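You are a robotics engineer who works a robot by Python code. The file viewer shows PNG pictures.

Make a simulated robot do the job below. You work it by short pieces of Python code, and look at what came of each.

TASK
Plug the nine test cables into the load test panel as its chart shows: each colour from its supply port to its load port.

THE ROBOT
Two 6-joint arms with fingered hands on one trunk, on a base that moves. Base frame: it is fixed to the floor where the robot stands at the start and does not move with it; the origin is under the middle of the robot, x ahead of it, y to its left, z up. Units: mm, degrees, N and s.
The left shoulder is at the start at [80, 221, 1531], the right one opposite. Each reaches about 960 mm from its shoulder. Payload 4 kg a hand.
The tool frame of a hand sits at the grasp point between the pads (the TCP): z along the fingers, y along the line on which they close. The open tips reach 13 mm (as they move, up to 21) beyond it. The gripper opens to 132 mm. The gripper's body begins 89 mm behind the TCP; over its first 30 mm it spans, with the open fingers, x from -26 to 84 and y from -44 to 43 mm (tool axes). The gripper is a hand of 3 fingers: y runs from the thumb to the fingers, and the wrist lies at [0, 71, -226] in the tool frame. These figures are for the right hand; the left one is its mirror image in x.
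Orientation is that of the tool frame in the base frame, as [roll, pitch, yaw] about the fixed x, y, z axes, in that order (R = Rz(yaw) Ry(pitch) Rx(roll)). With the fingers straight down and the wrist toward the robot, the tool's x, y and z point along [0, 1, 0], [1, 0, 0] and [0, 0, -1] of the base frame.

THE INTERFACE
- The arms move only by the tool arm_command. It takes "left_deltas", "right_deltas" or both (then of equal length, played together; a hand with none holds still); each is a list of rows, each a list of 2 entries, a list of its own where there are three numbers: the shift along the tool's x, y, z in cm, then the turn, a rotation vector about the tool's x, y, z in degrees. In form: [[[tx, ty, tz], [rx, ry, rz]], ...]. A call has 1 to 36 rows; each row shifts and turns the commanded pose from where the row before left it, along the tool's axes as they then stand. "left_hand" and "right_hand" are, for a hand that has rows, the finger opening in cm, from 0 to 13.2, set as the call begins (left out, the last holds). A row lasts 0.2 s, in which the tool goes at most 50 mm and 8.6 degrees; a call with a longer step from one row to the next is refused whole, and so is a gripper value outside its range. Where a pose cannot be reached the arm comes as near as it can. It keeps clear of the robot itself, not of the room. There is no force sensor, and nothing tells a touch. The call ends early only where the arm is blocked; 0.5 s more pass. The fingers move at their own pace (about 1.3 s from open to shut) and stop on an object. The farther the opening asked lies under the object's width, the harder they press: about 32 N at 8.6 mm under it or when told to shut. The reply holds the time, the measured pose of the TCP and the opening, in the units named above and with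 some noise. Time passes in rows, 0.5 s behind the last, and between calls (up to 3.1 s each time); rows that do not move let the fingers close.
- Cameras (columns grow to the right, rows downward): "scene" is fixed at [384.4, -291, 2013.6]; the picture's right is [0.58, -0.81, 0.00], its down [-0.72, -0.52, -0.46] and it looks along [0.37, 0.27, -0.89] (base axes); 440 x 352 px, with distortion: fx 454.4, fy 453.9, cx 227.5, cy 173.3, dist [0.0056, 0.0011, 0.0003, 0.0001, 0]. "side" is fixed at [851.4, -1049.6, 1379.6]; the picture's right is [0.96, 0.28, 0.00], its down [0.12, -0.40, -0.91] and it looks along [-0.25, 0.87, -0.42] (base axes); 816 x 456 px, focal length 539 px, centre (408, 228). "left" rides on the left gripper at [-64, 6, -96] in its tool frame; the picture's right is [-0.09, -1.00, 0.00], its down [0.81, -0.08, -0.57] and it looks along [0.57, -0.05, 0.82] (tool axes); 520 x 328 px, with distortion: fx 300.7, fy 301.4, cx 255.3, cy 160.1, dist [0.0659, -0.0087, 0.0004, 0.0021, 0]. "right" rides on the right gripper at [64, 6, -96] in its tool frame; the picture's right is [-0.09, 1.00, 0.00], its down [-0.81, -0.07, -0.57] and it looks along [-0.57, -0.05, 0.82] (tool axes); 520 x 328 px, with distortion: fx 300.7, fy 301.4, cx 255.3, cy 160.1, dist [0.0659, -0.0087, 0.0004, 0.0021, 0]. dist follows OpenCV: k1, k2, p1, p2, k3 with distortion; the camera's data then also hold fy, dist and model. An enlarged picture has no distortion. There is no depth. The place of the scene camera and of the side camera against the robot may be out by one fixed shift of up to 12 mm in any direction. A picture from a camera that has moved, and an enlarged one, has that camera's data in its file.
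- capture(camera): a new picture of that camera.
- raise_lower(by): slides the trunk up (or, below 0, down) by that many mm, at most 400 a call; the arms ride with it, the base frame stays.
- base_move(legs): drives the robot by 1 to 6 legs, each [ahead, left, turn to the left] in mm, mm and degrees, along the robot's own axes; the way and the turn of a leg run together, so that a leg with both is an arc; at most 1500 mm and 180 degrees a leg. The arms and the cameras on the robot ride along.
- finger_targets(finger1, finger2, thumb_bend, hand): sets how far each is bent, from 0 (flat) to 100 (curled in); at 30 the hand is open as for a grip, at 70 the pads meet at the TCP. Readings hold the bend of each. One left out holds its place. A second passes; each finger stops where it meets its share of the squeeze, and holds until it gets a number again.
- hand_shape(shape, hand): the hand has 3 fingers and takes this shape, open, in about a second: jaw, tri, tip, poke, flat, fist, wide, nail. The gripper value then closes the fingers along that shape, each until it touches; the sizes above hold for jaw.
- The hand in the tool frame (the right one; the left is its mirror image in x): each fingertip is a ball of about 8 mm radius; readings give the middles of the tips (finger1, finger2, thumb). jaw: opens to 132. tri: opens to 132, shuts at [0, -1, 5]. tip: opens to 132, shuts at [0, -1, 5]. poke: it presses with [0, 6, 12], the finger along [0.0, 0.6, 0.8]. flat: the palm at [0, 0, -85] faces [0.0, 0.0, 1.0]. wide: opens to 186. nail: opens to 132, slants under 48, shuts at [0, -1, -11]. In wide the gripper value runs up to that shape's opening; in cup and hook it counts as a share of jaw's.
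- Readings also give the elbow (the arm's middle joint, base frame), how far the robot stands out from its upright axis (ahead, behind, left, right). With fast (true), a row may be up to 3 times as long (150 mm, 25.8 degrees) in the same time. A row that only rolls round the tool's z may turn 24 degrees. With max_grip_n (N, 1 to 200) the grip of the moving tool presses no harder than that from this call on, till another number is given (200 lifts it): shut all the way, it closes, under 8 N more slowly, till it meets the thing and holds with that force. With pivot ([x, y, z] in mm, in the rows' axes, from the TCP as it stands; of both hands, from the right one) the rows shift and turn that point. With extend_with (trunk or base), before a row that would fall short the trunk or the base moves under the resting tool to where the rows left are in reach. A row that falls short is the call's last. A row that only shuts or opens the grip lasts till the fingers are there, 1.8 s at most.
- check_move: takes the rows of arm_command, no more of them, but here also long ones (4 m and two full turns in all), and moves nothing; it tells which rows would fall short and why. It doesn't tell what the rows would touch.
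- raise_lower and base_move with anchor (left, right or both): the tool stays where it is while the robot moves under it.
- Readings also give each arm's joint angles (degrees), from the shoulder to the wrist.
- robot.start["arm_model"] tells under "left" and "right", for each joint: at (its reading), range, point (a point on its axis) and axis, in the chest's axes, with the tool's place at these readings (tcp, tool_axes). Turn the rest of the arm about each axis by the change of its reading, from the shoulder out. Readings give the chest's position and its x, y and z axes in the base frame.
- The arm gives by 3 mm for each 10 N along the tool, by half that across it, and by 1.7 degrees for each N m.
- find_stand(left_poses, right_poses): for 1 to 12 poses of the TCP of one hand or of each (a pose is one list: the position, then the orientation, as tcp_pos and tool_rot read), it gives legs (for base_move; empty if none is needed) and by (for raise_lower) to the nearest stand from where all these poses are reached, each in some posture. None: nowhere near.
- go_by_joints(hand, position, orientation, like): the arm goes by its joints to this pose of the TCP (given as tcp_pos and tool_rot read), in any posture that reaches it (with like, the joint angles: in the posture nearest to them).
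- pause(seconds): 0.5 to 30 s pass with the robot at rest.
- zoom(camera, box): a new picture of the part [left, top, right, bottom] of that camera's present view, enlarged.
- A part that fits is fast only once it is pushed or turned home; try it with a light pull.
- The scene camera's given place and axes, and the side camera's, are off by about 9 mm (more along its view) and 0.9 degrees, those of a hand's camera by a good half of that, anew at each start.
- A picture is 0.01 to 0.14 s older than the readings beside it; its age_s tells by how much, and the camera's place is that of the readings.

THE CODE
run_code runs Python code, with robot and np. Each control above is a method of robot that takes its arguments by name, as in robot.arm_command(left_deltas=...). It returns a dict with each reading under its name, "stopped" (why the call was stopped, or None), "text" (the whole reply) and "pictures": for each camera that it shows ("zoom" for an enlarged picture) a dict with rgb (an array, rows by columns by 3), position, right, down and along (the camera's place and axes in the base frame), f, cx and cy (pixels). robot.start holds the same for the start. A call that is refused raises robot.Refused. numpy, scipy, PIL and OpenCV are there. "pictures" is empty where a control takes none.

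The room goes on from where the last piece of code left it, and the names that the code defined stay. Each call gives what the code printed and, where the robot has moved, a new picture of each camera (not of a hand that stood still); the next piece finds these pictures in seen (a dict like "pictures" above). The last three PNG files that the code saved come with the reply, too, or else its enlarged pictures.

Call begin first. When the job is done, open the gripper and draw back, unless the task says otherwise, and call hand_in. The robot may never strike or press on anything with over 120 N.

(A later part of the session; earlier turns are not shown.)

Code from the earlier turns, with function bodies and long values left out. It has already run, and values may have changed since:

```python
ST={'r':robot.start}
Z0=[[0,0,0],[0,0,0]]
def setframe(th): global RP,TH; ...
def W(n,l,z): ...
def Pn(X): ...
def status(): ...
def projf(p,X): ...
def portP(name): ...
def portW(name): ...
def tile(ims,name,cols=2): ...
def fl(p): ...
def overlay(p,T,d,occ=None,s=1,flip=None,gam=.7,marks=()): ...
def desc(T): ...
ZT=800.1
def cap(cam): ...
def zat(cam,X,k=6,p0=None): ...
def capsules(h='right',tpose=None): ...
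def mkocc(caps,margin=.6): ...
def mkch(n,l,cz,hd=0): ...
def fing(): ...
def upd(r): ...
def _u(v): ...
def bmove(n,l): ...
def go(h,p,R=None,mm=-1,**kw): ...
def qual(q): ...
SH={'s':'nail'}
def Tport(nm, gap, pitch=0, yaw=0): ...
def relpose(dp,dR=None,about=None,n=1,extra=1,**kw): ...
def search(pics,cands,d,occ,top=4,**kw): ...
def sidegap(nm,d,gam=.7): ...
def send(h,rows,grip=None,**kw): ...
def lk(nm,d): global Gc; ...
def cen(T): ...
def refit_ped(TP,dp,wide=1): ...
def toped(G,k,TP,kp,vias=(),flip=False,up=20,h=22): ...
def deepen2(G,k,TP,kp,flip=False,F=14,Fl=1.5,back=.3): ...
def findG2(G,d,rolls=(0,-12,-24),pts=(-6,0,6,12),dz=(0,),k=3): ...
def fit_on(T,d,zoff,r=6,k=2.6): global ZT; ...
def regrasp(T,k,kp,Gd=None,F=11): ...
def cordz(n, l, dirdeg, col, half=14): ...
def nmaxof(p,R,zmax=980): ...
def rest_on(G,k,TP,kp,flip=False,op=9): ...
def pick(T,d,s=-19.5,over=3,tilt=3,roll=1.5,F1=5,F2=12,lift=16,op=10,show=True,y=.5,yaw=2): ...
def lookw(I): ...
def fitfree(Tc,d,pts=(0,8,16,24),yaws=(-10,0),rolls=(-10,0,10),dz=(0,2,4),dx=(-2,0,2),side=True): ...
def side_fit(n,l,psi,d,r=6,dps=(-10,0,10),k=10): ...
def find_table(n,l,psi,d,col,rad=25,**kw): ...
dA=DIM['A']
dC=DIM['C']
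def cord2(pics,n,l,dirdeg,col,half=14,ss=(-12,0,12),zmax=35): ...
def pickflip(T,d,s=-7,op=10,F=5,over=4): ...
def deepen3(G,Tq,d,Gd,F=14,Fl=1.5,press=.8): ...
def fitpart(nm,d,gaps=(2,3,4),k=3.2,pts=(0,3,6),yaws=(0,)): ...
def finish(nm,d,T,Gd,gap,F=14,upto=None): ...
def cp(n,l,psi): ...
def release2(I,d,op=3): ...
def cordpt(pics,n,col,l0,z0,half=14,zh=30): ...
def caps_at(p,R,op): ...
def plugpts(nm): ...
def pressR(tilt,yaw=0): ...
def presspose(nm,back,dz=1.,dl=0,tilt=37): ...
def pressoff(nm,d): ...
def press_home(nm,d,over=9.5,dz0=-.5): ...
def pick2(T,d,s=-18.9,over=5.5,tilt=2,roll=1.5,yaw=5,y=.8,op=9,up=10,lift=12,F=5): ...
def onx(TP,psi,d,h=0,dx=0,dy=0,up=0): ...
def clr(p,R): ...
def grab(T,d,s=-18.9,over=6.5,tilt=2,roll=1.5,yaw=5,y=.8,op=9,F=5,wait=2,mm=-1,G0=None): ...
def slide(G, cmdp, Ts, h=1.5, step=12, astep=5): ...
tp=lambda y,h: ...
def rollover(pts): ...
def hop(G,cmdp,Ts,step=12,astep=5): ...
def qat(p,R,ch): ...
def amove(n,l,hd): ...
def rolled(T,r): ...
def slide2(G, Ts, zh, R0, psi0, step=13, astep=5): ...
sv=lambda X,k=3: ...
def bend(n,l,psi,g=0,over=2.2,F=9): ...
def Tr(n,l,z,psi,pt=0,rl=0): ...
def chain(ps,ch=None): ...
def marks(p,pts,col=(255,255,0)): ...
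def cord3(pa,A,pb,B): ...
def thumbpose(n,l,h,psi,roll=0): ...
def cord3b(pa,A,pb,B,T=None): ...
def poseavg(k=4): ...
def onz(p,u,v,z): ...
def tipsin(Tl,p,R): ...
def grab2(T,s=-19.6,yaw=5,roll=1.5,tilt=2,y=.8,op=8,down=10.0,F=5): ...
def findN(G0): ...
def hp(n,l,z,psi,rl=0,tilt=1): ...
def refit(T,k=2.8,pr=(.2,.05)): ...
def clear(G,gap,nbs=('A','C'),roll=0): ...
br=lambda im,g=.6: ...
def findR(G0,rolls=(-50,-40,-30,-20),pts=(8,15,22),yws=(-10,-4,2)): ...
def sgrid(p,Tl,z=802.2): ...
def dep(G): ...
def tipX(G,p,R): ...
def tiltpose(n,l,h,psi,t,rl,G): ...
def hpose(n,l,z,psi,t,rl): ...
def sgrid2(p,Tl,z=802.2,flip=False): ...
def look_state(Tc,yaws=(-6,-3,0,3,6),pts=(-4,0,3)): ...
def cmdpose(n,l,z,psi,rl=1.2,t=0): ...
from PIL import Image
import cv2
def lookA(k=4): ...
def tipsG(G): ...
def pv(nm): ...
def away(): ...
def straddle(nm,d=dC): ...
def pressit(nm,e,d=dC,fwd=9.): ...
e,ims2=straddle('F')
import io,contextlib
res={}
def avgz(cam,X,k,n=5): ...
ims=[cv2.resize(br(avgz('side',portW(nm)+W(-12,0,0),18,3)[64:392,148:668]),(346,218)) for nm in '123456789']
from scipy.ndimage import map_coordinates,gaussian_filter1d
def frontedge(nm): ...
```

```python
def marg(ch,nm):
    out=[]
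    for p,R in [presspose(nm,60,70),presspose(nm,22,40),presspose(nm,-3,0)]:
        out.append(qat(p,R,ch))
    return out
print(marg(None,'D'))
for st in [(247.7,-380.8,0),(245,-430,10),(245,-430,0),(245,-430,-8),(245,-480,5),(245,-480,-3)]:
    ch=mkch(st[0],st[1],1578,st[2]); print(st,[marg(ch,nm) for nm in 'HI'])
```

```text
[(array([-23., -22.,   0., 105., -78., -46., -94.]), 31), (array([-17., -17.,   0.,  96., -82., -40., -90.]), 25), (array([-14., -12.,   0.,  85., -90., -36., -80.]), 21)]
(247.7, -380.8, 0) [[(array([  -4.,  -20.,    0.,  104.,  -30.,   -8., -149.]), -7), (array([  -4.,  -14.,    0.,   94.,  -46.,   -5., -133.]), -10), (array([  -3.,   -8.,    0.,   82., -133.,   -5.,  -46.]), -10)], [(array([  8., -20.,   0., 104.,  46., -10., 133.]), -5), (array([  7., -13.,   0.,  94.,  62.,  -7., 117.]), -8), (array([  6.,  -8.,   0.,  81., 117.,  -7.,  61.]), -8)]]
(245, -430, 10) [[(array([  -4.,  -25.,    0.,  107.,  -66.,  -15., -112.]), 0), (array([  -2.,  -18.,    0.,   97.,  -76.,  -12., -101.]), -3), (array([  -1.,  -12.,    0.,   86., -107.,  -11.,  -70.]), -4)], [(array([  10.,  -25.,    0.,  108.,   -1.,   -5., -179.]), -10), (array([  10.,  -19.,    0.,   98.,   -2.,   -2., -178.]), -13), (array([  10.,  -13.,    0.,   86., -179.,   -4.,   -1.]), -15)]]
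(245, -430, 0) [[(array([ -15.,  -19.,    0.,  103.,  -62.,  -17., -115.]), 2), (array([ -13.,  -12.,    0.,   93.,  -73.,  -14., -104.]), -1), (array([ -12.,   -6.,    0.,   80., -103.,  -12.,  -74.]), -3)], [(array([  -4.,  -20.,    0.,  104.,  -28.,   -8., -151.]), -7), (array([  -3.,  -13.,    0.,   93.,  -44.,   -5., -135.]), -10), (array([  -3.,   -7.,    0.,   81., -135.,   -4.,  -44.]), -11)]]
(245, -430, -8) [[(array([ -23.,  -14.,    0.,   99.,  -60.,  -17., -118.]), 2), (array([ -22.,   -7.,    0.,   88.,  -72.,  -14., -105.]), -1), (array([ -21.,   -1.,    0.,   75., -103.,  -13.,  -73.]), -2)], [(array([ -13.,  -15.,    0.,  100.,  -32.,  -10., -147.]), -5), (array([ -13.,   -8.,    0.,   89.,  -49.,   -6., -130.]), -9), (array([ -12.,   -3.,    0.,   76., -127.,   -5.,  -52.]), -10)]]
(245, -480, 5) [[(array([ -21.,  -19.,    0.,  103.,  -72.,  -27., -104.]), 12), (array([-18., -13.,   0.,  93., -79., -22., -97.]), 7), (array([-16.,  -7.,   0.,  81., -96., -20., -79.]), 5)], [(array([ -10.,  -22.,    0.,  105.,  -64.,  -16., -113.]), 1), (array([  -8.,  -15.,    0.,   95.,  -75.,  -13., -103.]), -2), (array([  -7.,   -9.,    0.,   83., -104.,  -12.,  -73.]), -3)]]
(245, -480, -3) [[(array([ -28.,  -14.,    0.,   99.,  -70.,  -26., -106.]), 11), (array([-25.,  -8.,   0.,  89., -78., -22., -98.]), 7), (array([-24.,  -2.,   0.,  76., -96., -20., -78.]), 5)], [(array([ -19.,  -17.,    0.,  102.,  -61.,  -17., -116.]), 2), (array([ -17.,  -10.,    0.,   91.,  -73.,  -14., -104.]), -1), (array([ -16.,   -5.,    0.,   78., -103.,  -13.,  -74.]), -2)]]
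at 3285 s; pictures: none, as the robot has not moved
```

```python
p=cap('side')
def hit(p,u,v,z):
    d=np.array(p['along'])+np.array(p['right'])*(u-p['cx'])/p['f']+np.array(p['down'])*(v-p['cy'])/p['f']; o=np.array(p['position']); return Pn(o+d*(z-o[2])/d[2]).round()
print(hit(p,352,203,800),hit(p,420,325,800),hit(p,492,455,800),hit(p,815,405,800))
print({k:v for k,v in ST['r'].items() if 'stand' in k or 'out' in k})
for st in [(245,-500,1578,15),(245,-500,1640,15),(245,-500,1700,15),(245,-550,1578,15),(245,-550,1640,15),(245,-580,1578,20),(245,-580,1620,10)]:
    ch=mkch(*st); print(st,[[m[1] for m in marg(ch,nm)] for nm in 'HI'])
```

```text
[412.  61. 800.] [ 415. -560.  800.] [ 416. -871.  800.] [ 913. -924.  800.]
{"right joints allow a turn about the tool's z of": [110.0, -50.0], 'stands out': [515.0, 290.0, 299.0, 321.0]}
(245, -500, 1578, 15) [[15, 10, 8], [3, 0, -2]]
(245, -500, 1640, 15) [[14, 11, 11], [3, 1, 4]]
(245, -500, 1700, 15) [[16, 15, 11], [7, 9, 10]]
(245, -550, 1578, 15) [[25, 20, 16], [15, 10, 8]]
(245, -550, 1640, 15) [[24, 19, 19], [14, 11, 11]]
(245, -580, 1578, 20) [[31, 24, 21], [21, 16, 13]]
(245, -580, 1620, 10) [[28, 23, 13], [20, 16, 15]]
at 3285 s; pictures: none, as the robot has not moved
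```

```python
relpose(W(-30,0,10),n=2)
r=bmove(243,-585); print(r.get('stopped'),r['text'][:200])
for nm in 'HI': print(nm,chain([presspose(nm,45,65),presspose(nm,22,40),presspose(nm,6,3),presspose(nm,-3,0)]))
go('right',*presspose('I',45,65),step=20); go('right',*presspose('I',22,40),step=15); send('right',[Z0])
e,im=pressoff('I',dC)
tile([br(im),br(sv(portW('I')+W(-25,0,20),5))],'t.png')
```

```text
base [ 240.27 -587.73   23.2 ]
None time: 3288.9
left_tcp_pos: [537.3, 15.5, 1072.5]
left_tool_rot: [147.6, -0.3, 140.7]
left_grip_width: 131.4
left_shape: jaw
left_bend: [30.0, 30.0, 30.0]
left_fingertips: [[-12.4, 74.3, 5.1], [12.4, 7
H [29, 25, 22, 21]
I [19, 16, 14, 13]
rear face - fingertips mid [ 32.5   2.8 -39.8] [0.95] 8] yaw -2.9 pitch(up+) 5.0 roll 0.1
at 3293 s; pictures: scene, right, left, side, t.png
```

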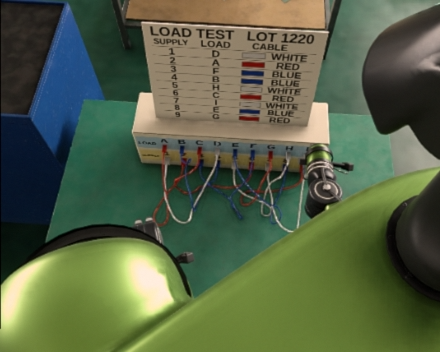

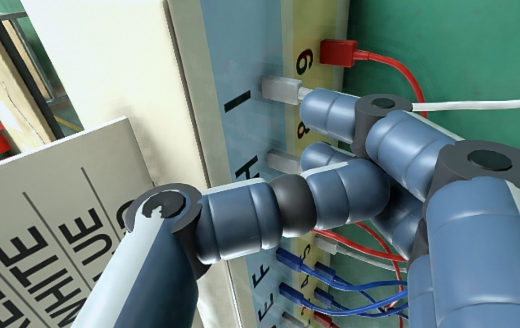

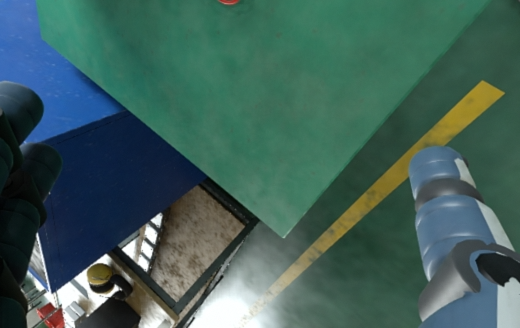

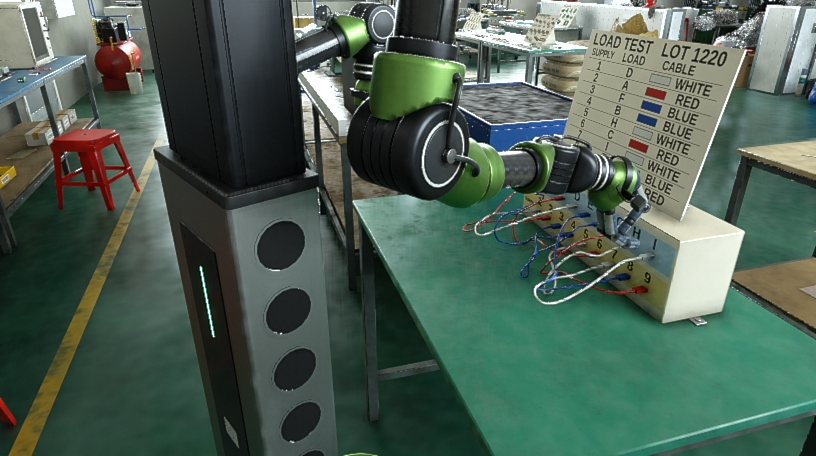

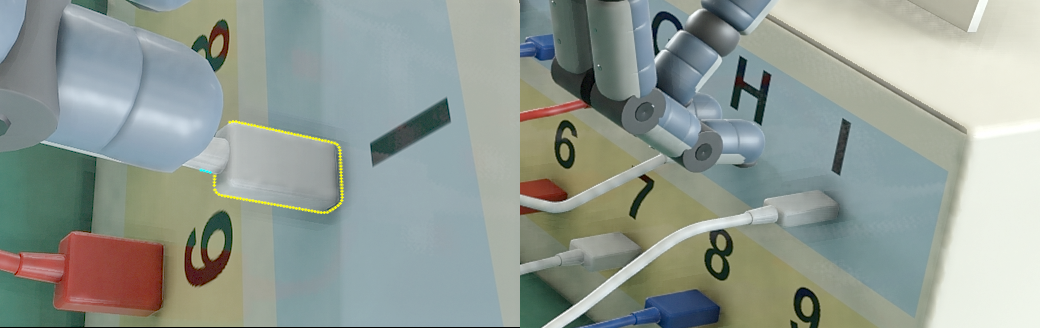

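```python
def straddle2(nm,d=dC):
    go('right',*presspose(nm,7,16),step=8); go('right',*presspose(nm,6,7),step=5); send('right',[Z0])
    e,im=pressoff(nm,d); a=pv(nm); return e,[br(im),a]
e,ims0=straddle2('I')
if abs(e[1]-1.2)<3.5 and abs(e[2]+9.5)<4:
    ims=pressit('I',e,fwd=9.5)
else: ims=[]
tile(ims0+ims,'t.png')
```

```text
rear face - fingertips mid [14.6  1.4 -5.8] [0.96] 9] yaw -0.6 pitch(up+) 0.6 roll 1.6
tips rel port [array([-39.4, -11.7,   5.6]), array([-39.4,  11.9,   5.7])]
rear face - fingertips mid [14.5  1.1 -3.5] [1.0] 5] yaw -0.7 pitch(up+) 0.6 roll 3.4
tips rel port [array([-38.8, -11.6,   2.8]), array([-38.9,  12. ,   2.9])]
rear face - fingertips mid [ 0.2 -0.6 -0.8] [0.9] ] yaw -0.8 pitch(up+) 2.1 roll -1.3
tips rel port [array([-25.9, -11.9,   1.1]), array([-23.5,  12.5,   0. ])]
I side gap -0.39 dz -0.08 7] yaw -0.0 pitch(up+) 1.4 roll 1.3 [0.85]
w 19.3 tips [[12.2, 23.8, 5.9], [-12.2, 22.5, 8.2], [0.2, 27.8, -25.9]]
I side gap -0.35 dz 0.00 5] yaw -0.2 pitch(up+) 0.0 roll 1.7 [0.95]
at 3306 s; pictures: scene, right, side, t.png
```

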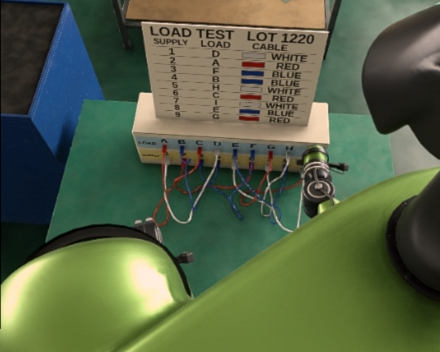

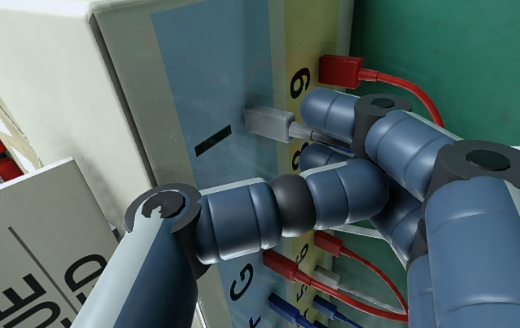

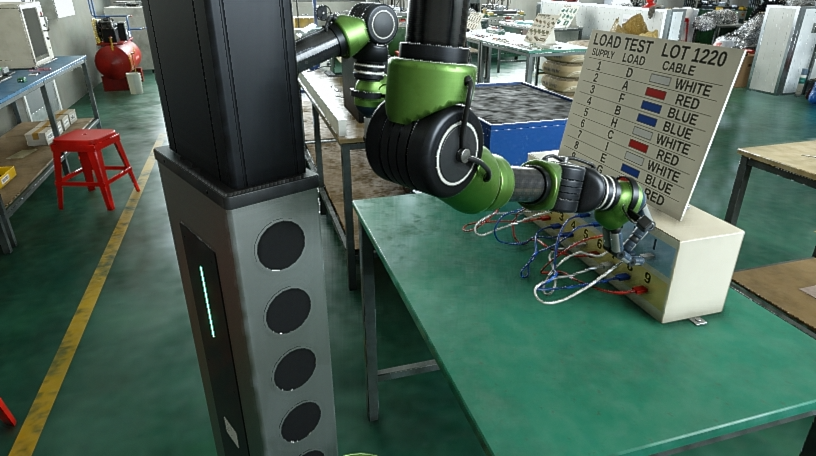

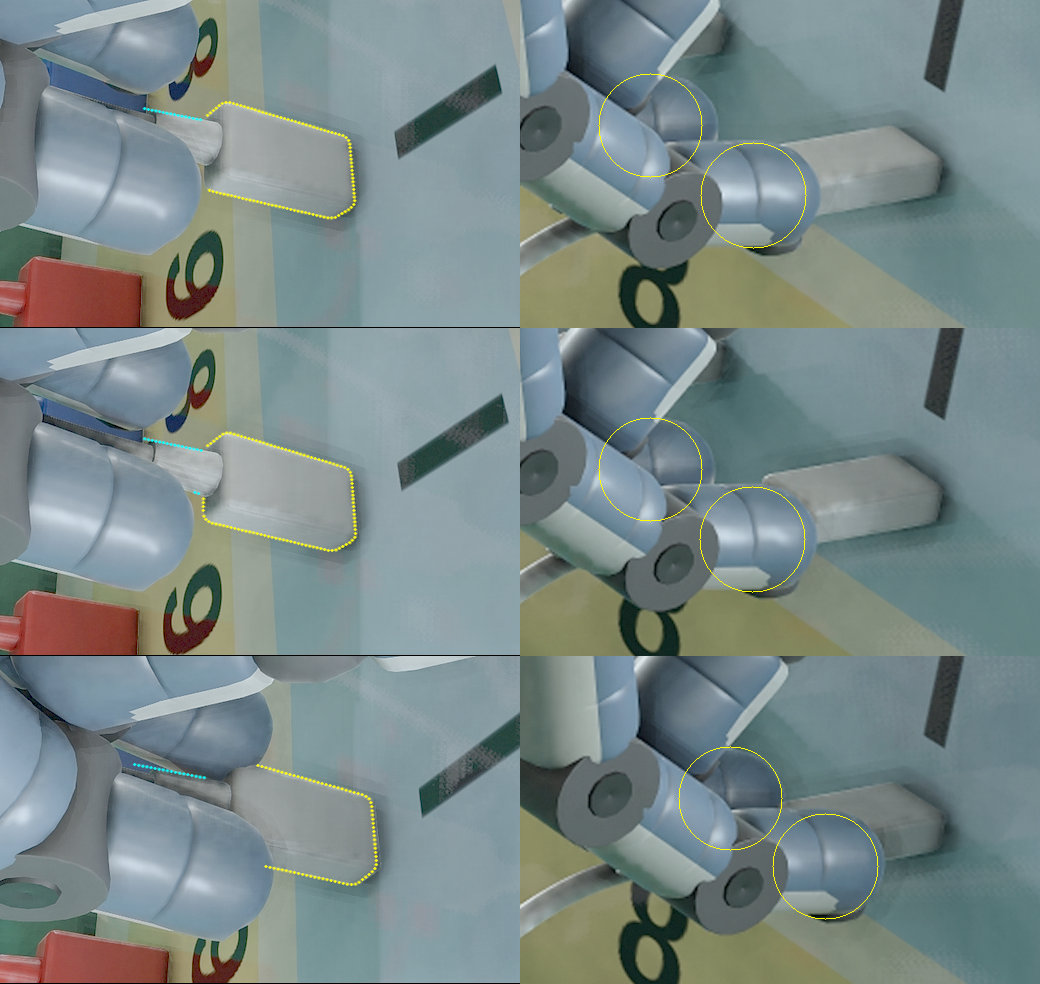

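```python
away()
go('right',*presspose('H',45,65),step=20); go('right',*presspose('H',22,40),step=15)
e,ims0=straddle2('H')
for i in range(2): sidegap('I',dC)
tile(ims0,'t.png')
```

```text
rear face - fingertips mid [15.6  0.7 -6.9] [0.98] ] yaw -0.1 pitch(up+) -0.3 roll 1.5
tips rel port [array([-37.7, -11.9,   7.1]), array([-37.8,  12.1,   8.6])]
I side gap -0.30 dz -0.02  ] yaw 0.7 pitch(up+) -0.7 roll 1.5 [0.95]
I side gap -0.30 dz -0.02 6] yaw 0.7 pitch(up+) -0.7 roll 1.5 [0.95]
at 3315 s; pictures: scene, right, side, t.png
```

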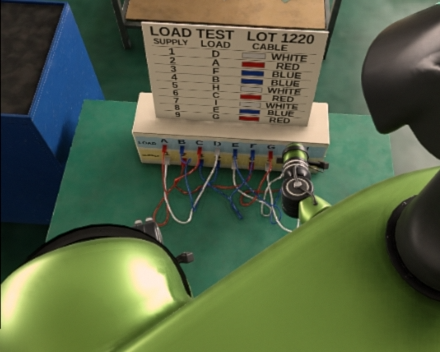

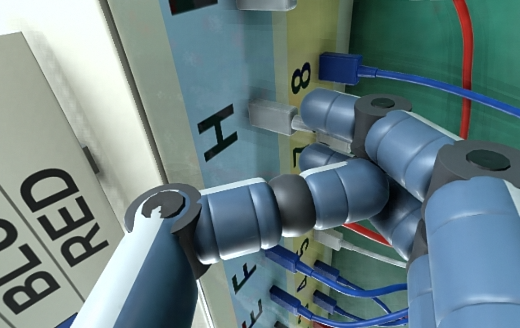

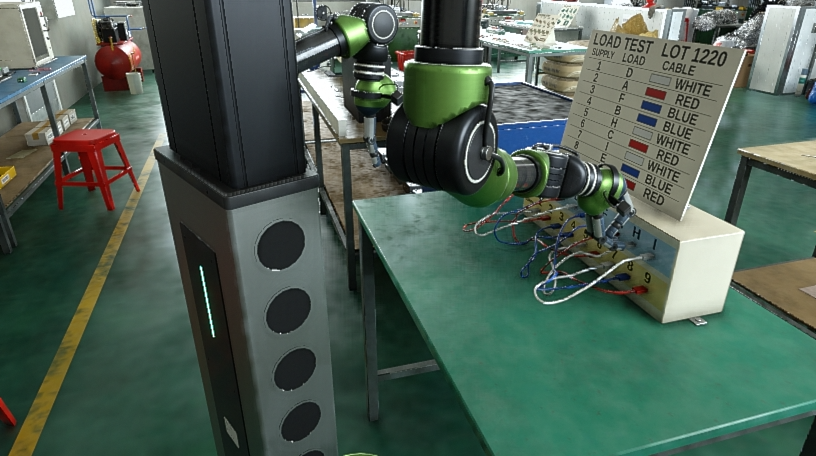

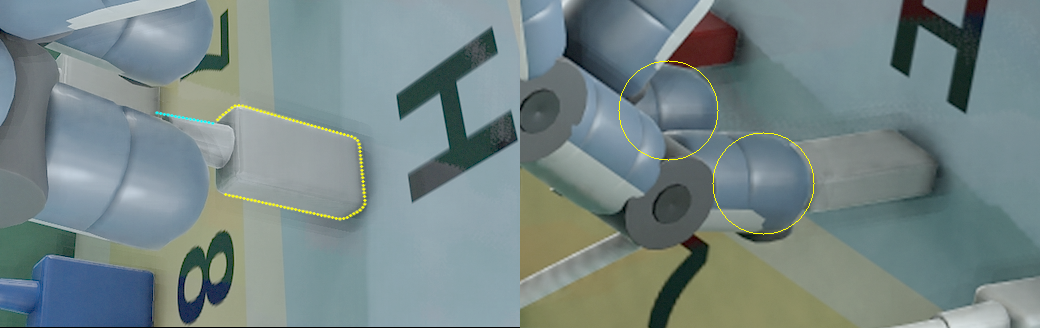

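```python
ims=pressit('H',e,fwd=8.5); away()
go('right',*presspose('G',25,50),step=15); send('right',[Z0]*2)
for i in range(2): sidegap('H',dC)
print(dA)
pc=cap('right'); print(Pn(np.array(pc['position'])))
tile([br(fl(zat('right',portW(n_)+W(-12,0,0),6))) for n_ in '6789'],'t.png')
```

```text
rear face - fingertips mid [14.3  0.3 -1.2] [0.98] 7] yaw 0.2 pitch(up+) -0.6 roll 1.0
tips rel port [array([-38. , -12.8,   2.6]), array([-38.1,  11.2,   4.1])]
rear face - fingertips mid [ 1.4  0.8 -1.3] [1.0] ] yaw -0.8 pitch(up+) -0.4 roll 2.8
tips rel port [array([-24.6, -12.2,   4. ]), array([-25.5,  11.8,   3.8])]
H side gap -0.30 dz 0.25 ] yaw -0.8 pitch(up+) -1.2 roll 1.7 [0.84]
w 17.7 tips [[12.3, 21.5, 3.8], [-11.7, 22.2, 3.4], [0.2, 27.8, -25.9]]
H side gap -0.14 dz -0.02 33] yaw 0.4 pitch(up+) 1.6 roll 2.0 [0.97]
H side gap -0.16 dz -0.03 77] yaw 0.2 pitch(up+) 1.7 roll 2.0 [0.92]
H side gap -0.16 dz -0.03 69] yaw 0.2 pitch(up+) 1.7 roll 2.1 [0.93]
{'L': 24, 'W': 16, 'H': 8, 'r': 1.5, 'T': 8.8, 'w': 12, 'h': 4.5, 'tl': 1.7, 'dy': 0.75, 'dz': 0.9, 'RL': 12, 'r1': 3.1, 'r2': 2.3}
[ 731.67 -594.31 1059.36]
at 3330 s; pictures: scene, right, side, t.png
```

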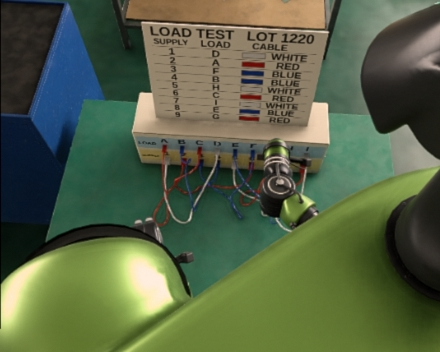

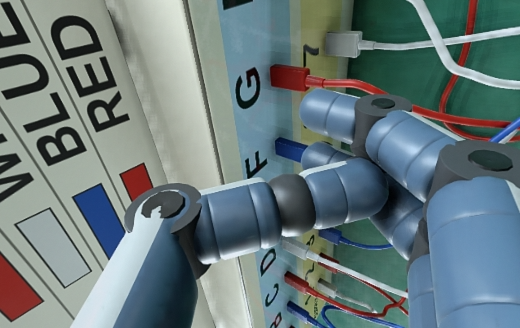

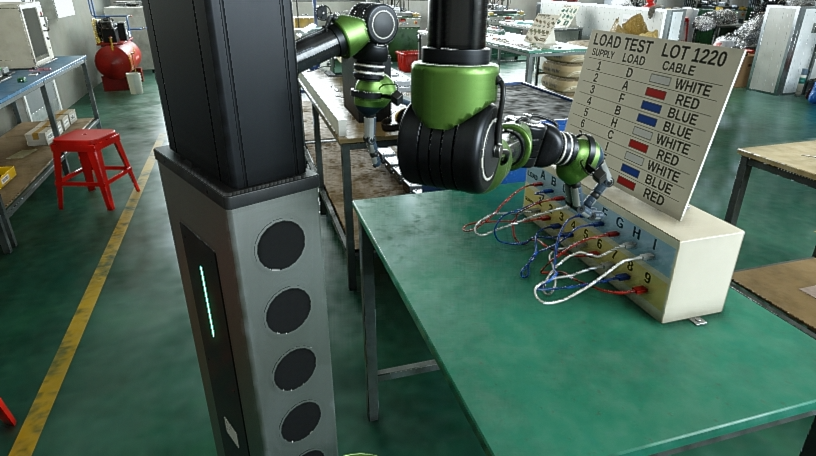

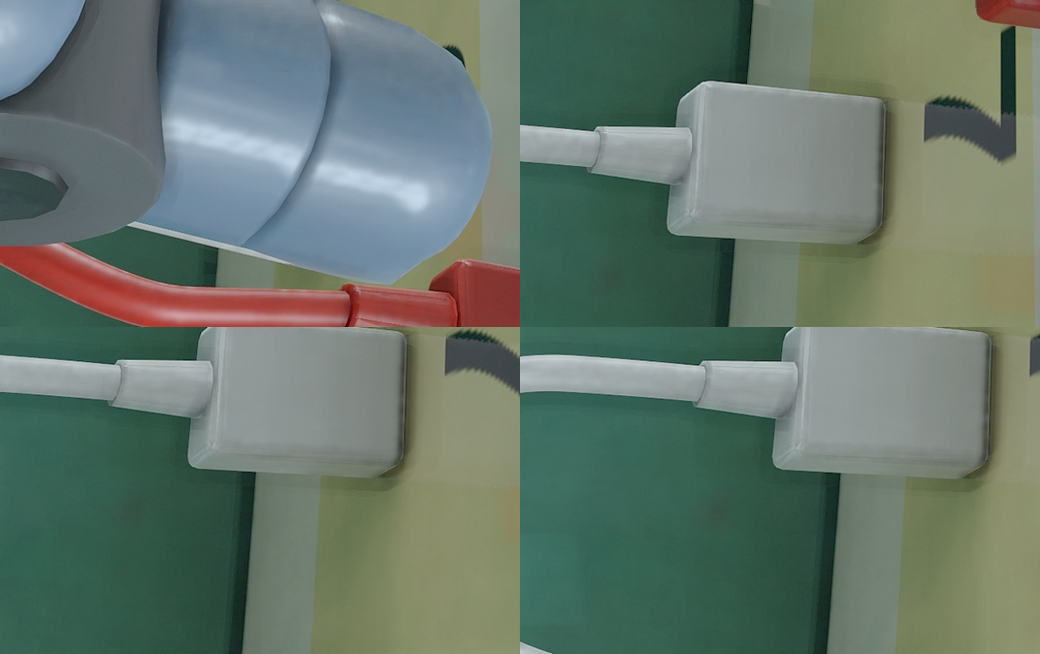

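```python
print([(nm,chain([presspose(nm,25,50)])) for nm in 'DEFGHI'])
def supgap(nm):
    pc=zat('right',portW(nm)+W(-10,0,-3),5); im=pc['rgb'].astype(float)
    def prof(P):
        uv=projf(pc,P); return np.stack([map_coordinates(im[...,k],[uv[:,1],uv[:,0]],order=1) for k in range(3)],1)
    ss=np.arange(-4,4,.04)
    def edge(fn,sig=6):
        g=np.linalg.norm(gaussian_filter1d(prof(np.array([fn(s) for s in ss])),sig,axis=0,order=1),axis=1); return ss[np.argmax(g)]
    X=portW(nm)
    # panel foot line (table meets face) on both sides of the plug, as the reference
    foot=[edge(lambda s:X+W(s,dl,ZT-845)) for dl in (-24,-20,-16,22,26)]
    T,_,q=search([pc],[(Tport(nm,g)[0]+W(0,a,b),Tport(nm,0,1)[1]) for g in (-1,1) for a in(-1.5,0,1.5) for b in (-1.5,0,1.5)],dict(dA,T=.2,tl=.1),mkocc(capsules()),top=4,prior=(.3,.15))
    v=_u(T[0]-pc['position']); Xf=T[0]+v*((845-T[0][2])/v[2]); e=Pn(Xf)-portP(nm)
    print(nm,'front n %.2f l %.2f'%(e[0],e[1]),'foot',np.round(foot,2),'-> %.2f'%(np.median(foot)*.83-e[0]),qual(q),desc(T)[-35:])
    return br(overlay(pc,T,dict(dA,T=.2,tl=.1),mkocc(capsules())))
ims=[]
for ld,nm in zip('DEFGHI','456789'):
    go('right',*presspose(ld,25,50),step=15); send('right',[Z0]*2); ims.append(supgap(nm))
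tile(ims,'t.png')
```

```text
[('D', [0]), ('E', [8]), ('F', [22]), ('G', [32]), ('H', [25]), ('I', [16])]
4 front n 0.92 l 0.28 foot [-4.   -4.   -4.   -3.48  2.68] -> -4.24 [1.0]  yaw -0.2 pitch(up+) -0.1 roll -0.3
5 front n 0.37 l 0.56 foot [-4.   -4.   -4.   -3.04  1.92] -> -3.69 [1.0] 85] yaw 0.1 pitch(up+) 0.4 roll 0.2
6 front n 1.35 l 1.00 foot [-4.   -4.   -4.   -2.28  2.96] -> -4.67 [1.0]  yaw -1.1 pitch(up+) -0.4 roll -1.1
7 front n 1.42 l 1.27 foot [-4.   -4.   -4.   -2.72  3.08] -> -4.74 [0.98] ] yaw -0.0 pitch(up+) 0.6 roll -0.1
8 front n 1.22 l 0.50 foot [-4.   -4.   -4.   -3.24  3.04] -> -4.54 [0.98]  yaw -0.6 pitch(up+) -0.2 roll -0.1
9 front n 0.89 l -0.39 foot [-4.   -4.   -4.   -3.64  2.8 ] -> -4.21 [1.0]  yaw -0.8 pitch(up+) -0.3 roll -0.4
at 3343 s; pictures: scene, right, side, t.png
```

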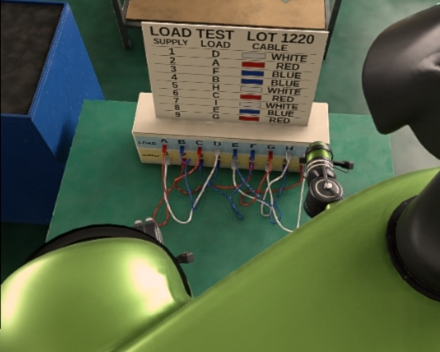

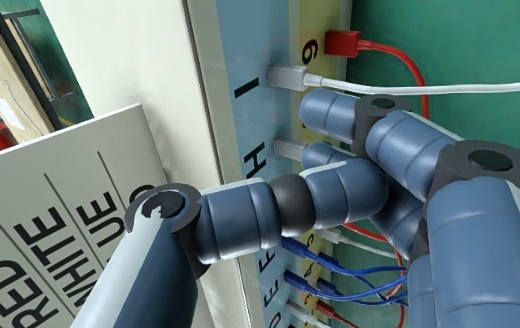

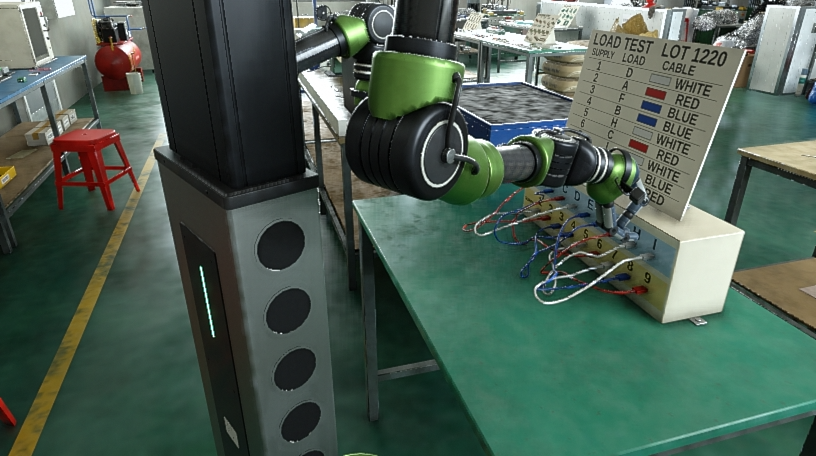

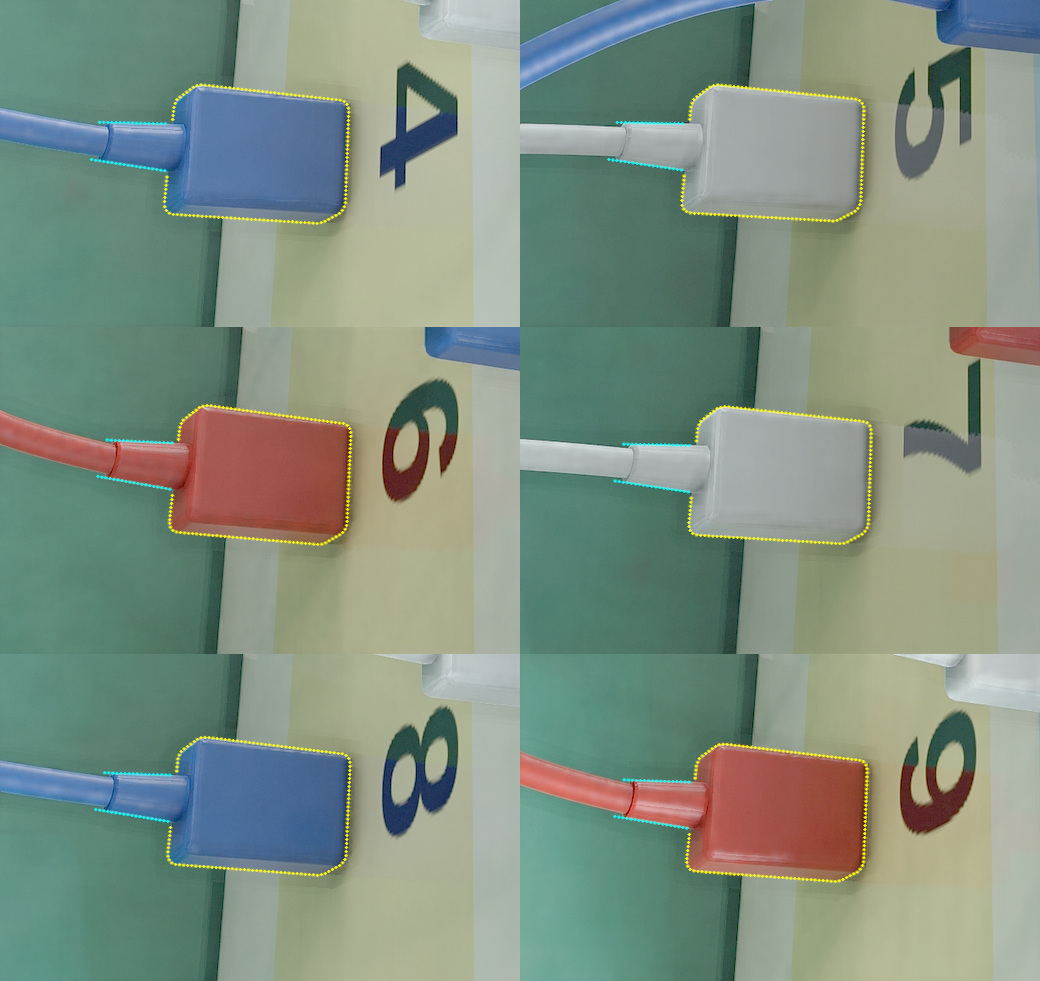

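```python
print(chain([presspose('I',90,110),presspose('I',170,150)]))
go('right',*presspose('I',90,110),step=20); go('right',*presspose('I',170,150),step=20)
upd(robot.finger_targets(finger1=45,finger2=45,hand='right'))
upd(robot.finger_targets(thumb_bend=30,hand='right'))
upd(robot.hand_shape(shape='jaw',hand='right')); SH['s']='jaw'; print(fing()); status()
a=robot.zoom(camera='scene',box=[135,130,325,250])['pictures']['zoom']['rgb']
b=robot.zoom(camera='side',box=[450,170,680,315])['pictures']['zoom']['rgb']
Image.fromarray(br(cv2.resize(a,None,fx=2.4,fy=2.4,interpolation=cv2.INTER_CUBIC),.8)).save('a.png'); Image.fromarray(br(cv2.resize(b,None,fx=1.5,fy=1.5,interpolation=cv2.INTER_CUBIC),.75)).save('b.png')
```

```text
[18, 19]
w 132.1 tips [[12.2, 73.8, 5.7], [-11.9, 73.1, 5.7], [-0.6, -76.7, 3.6]]
left [ 463.04 -270.56 1070.5 ] [147.6, -0.2, 140.6] w 131.4 q [-4.9, -29.1, 0.0, 136.9, -0.2, -115.4, -0.2]
right [ 648.95 -632.73 1083.5 ] [-143.0, 0.0, -57.8] w 132.1 q [-42.9, -39.1, 0.0, 128.5, -76.1, -66.8, -95.0]
base [516.4, -369.2, 55.4] chest [518.2, -366.9, 1577.1] t 3349.9
at 3350 s; pictures: scene, right, side, a.png, b.png
```

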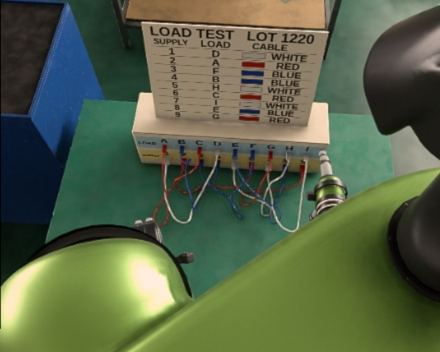

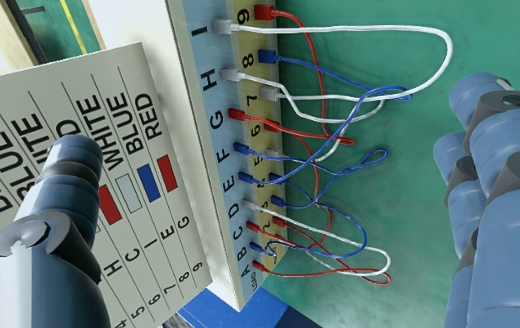

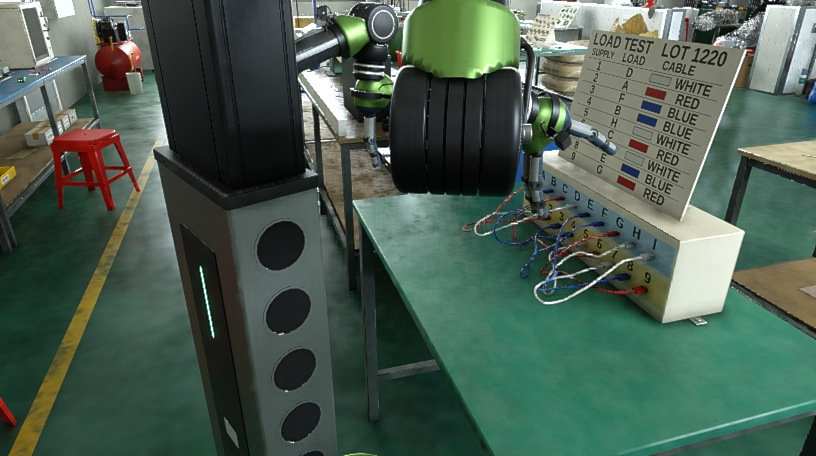

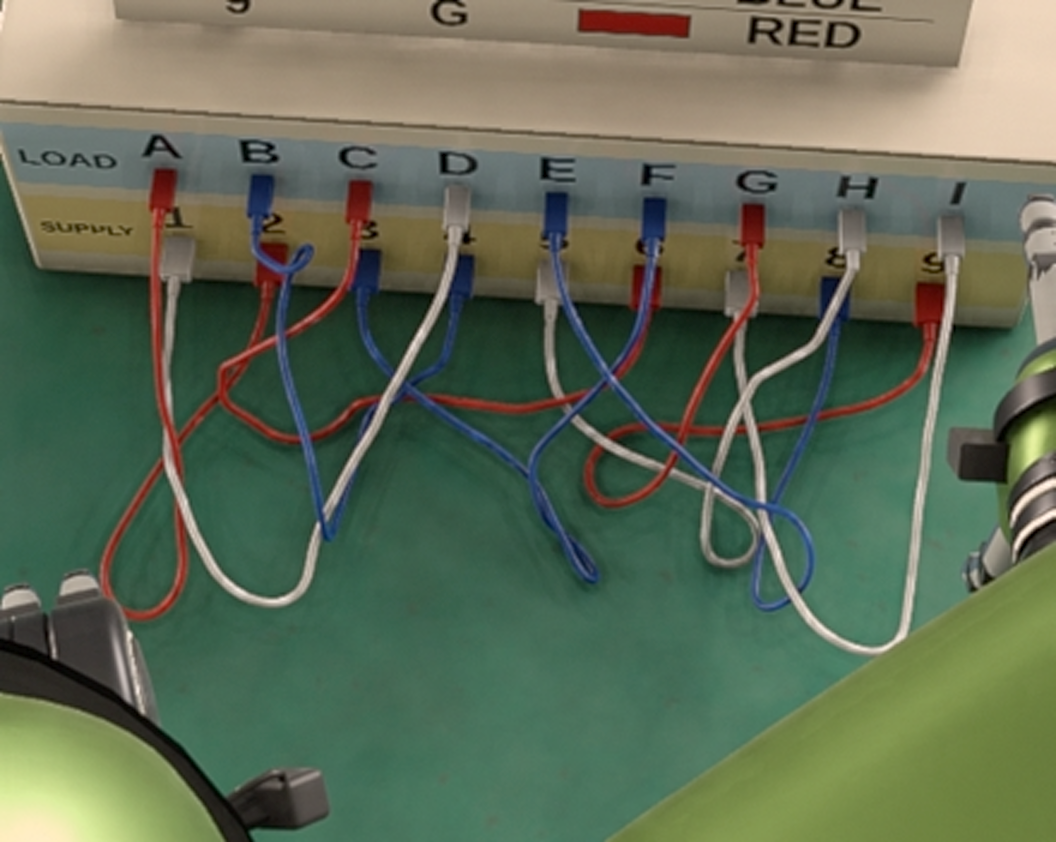

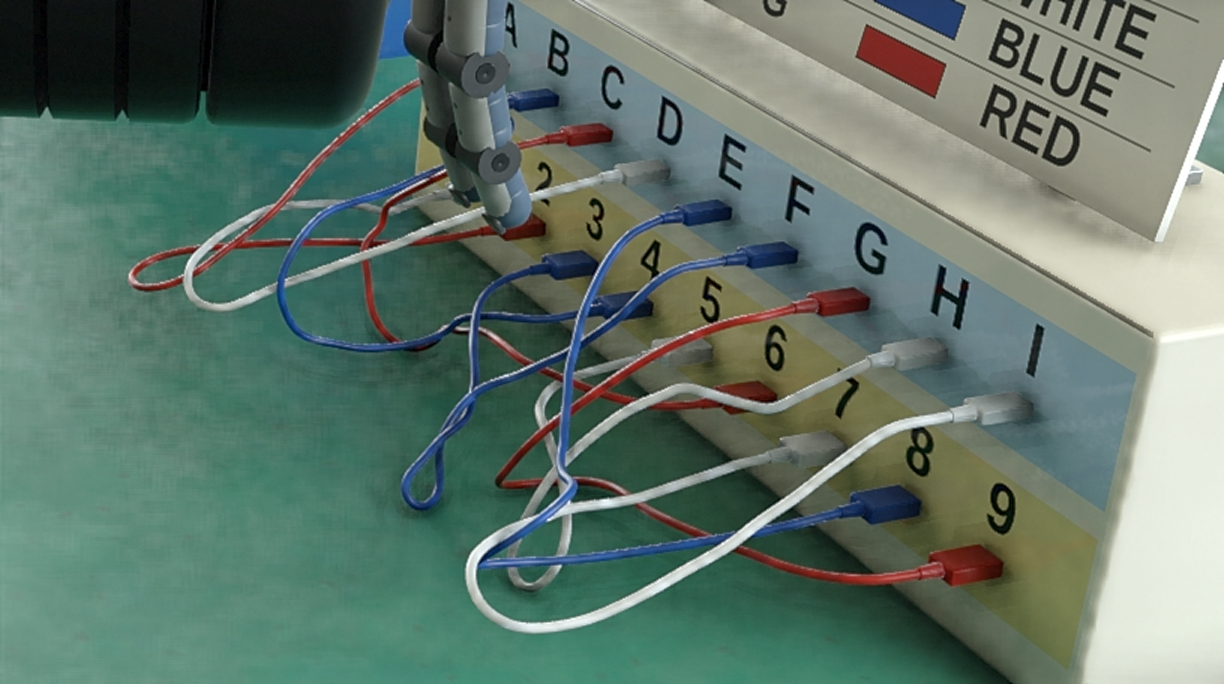

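```python
r=bmove(130,-560); print(r.get('stopped'))
upd(robot.pause(seconds=15))
for nm in 'ABCDEFGHI': sidegap(nm,dC)
for nm in '123456789': sidegap(nm,dA)
a=robot.zoom(camera='side',box=[550,20,760,230])['pictures']['zoom']['rgb']
b=robot.zoom(camera='side',box=[450,170,680,315])['pictures']['zoom']['rgb']
Image.fromarray(a).save('a.png'); Image.fromarray(br(cv2.resize(b,None,fx=1.5,fy=1.5,interpolation=cv2.INTER_CUBIC),.75)).save('b.png'); status()
```

```text
base [ 130.07 -556.86   23.3 ]
None
A side gap -0.93 dz -0.12 1] yaw -0.4 pitch(up+) 0.6 roll 1.1 [1.0]
B side gap -0.58 dz -0.03 ] yaw -0.4 pitch(up+) 1.4 roll -0.5 [0.98]
C side gap -0.92 dz -0.14 ] yaw -0.5 pitch(up+) 0.6 roll -0.0 [1.0]
D side gap -0.49 dz -0.20 5] yaw -0.2 pitch(up+) 1.4 roll 3.3 [0.89]
E side gap -0.92 dz -0.22 ] yaw -0.2 pitch(up+) 1.4 roll -1.1 [0.98]
F side gap -0.43 dz -0.06  yaw -0.0 pitch(up+) -0.3 roll -1.1 [0.98]
G side gap -0.55 dz 0.02  ] yaw -0.2 pitch(up+) 0.1 roll 0.2 [1.0]
H side gap -0.15 dz -0.01 49] yaw 0.6 pitch(up+) 1.4 roll 1.8 [0.93]
I side gap -0.37 dz -0.02  ] yaw 0.4 pitch(up+) -0.6 roll 1.2 [0.94]
1 side gap -0.45 dz -0.20 ] yaw -0.0 pitch(up+) 0.8 roll -0.8 [1.0]
2 side gap -0.60 dz -0.09  ] yaw 0.0 pitch(up+) 0.2 roll -0.4 [1.0]
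3 side gap -0.77 dz -0.10 8] yaw -0.3 pitch(up+) 0.7 roll 0.1 [1.0]
4 side gap -0.53 dz -0.18 8] yaw 0.2 pitch(up+) 0.7 roll -1.4 [0.88]
5 side gap -0.44 dz -0.20 6] yaw -0.1 pitch(up+) 1.2 roll 0.1 [0.88]
6 side gap -0.24 dz -0.15  yaw -0.5 pitch(up+) -0.3 roll -1.5 [0.84]
7 side gap -0.36 dz -0.19 6] yaw 0.0 pitch(up+) 0.8 roll -0.1 [0.85]
8 side gap 0.08 dz 0.05 ] yaw -0.6 pitch(up+) 1.2 roll -0.9 [1.0]
9 side gap -0.25 dz -0.21 ] yaw -0.7 pitch(up+) 0.8 roll -1.5 [1.0]
left [ 353.47 -243.39 1070.9 ] [147.6, -0.1, 140.5] w 131.4 q [-4.9, -29.1, 0.0, 136.9, -0.2, -115.4, -0.2]
right [ 539.16 -605.9  1083.5 ] [-143.0, 0.0, -58.0] w 132.1 q [-42.9, -39.1, 0.0, 128.5, -76.1, -66.8, -95.0]
base [406.7, -401.9, 55.5] chest [407.8, -401.7, 1577.4] t 3367.0
at 3367 s; pictures: scene, right, left, side, a.png, b.png
```

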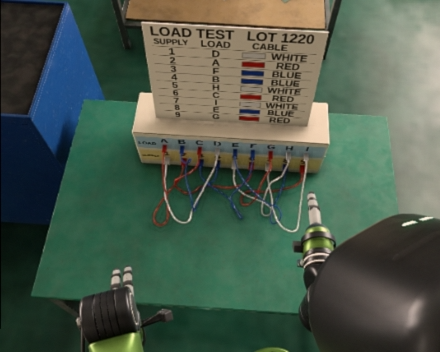

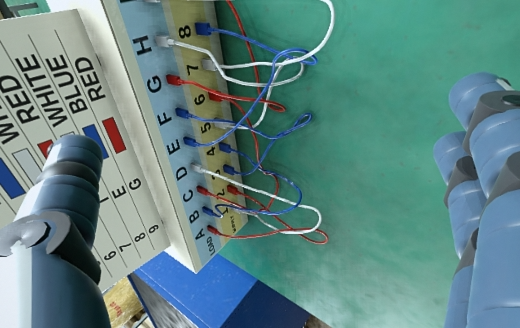

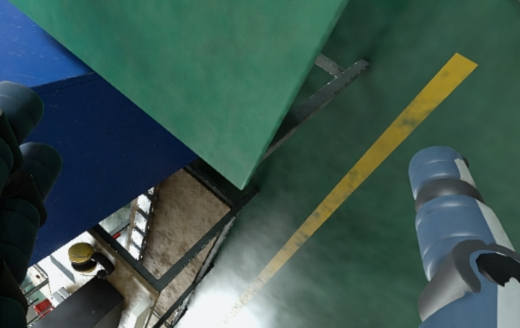

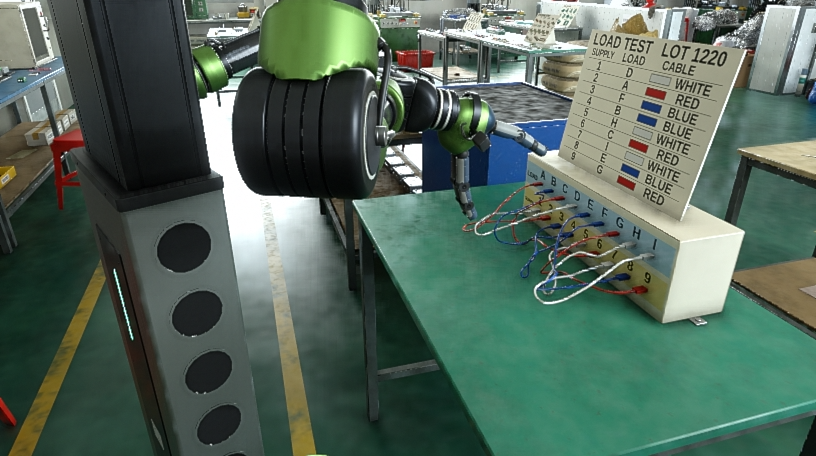

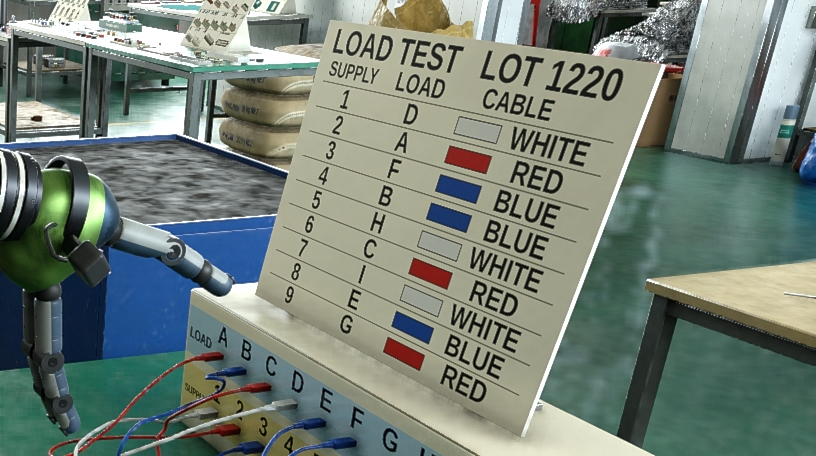

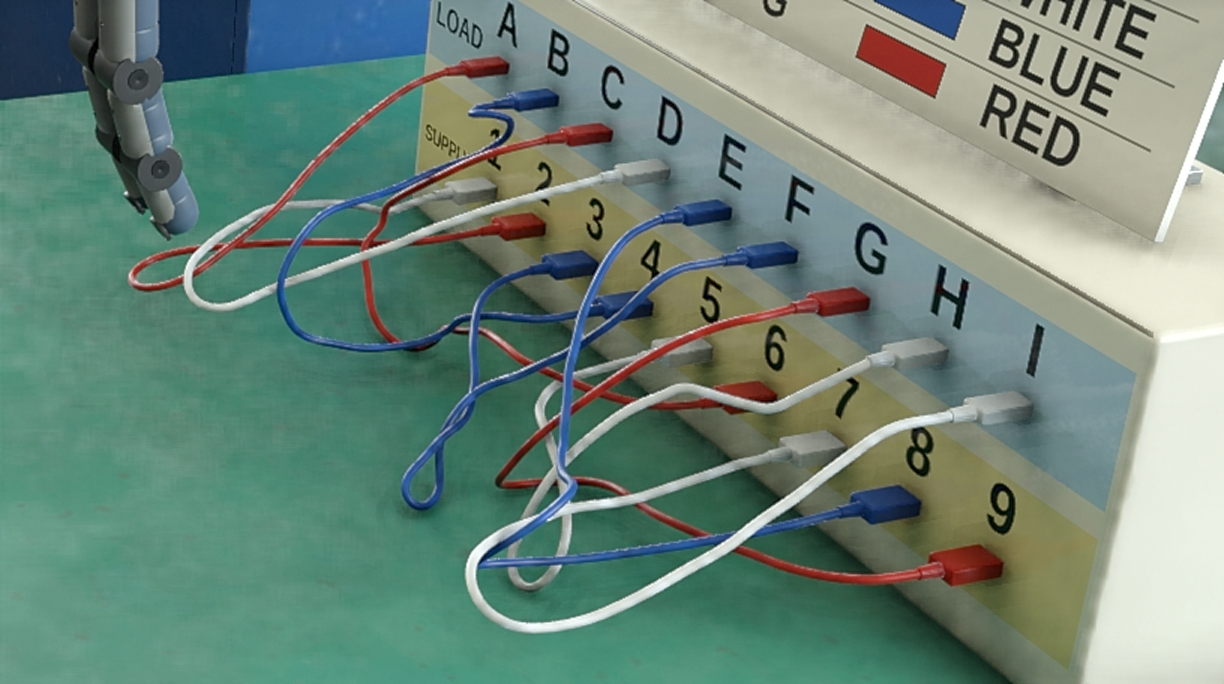

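Request:
hand_in()

```text
Handed in.
```

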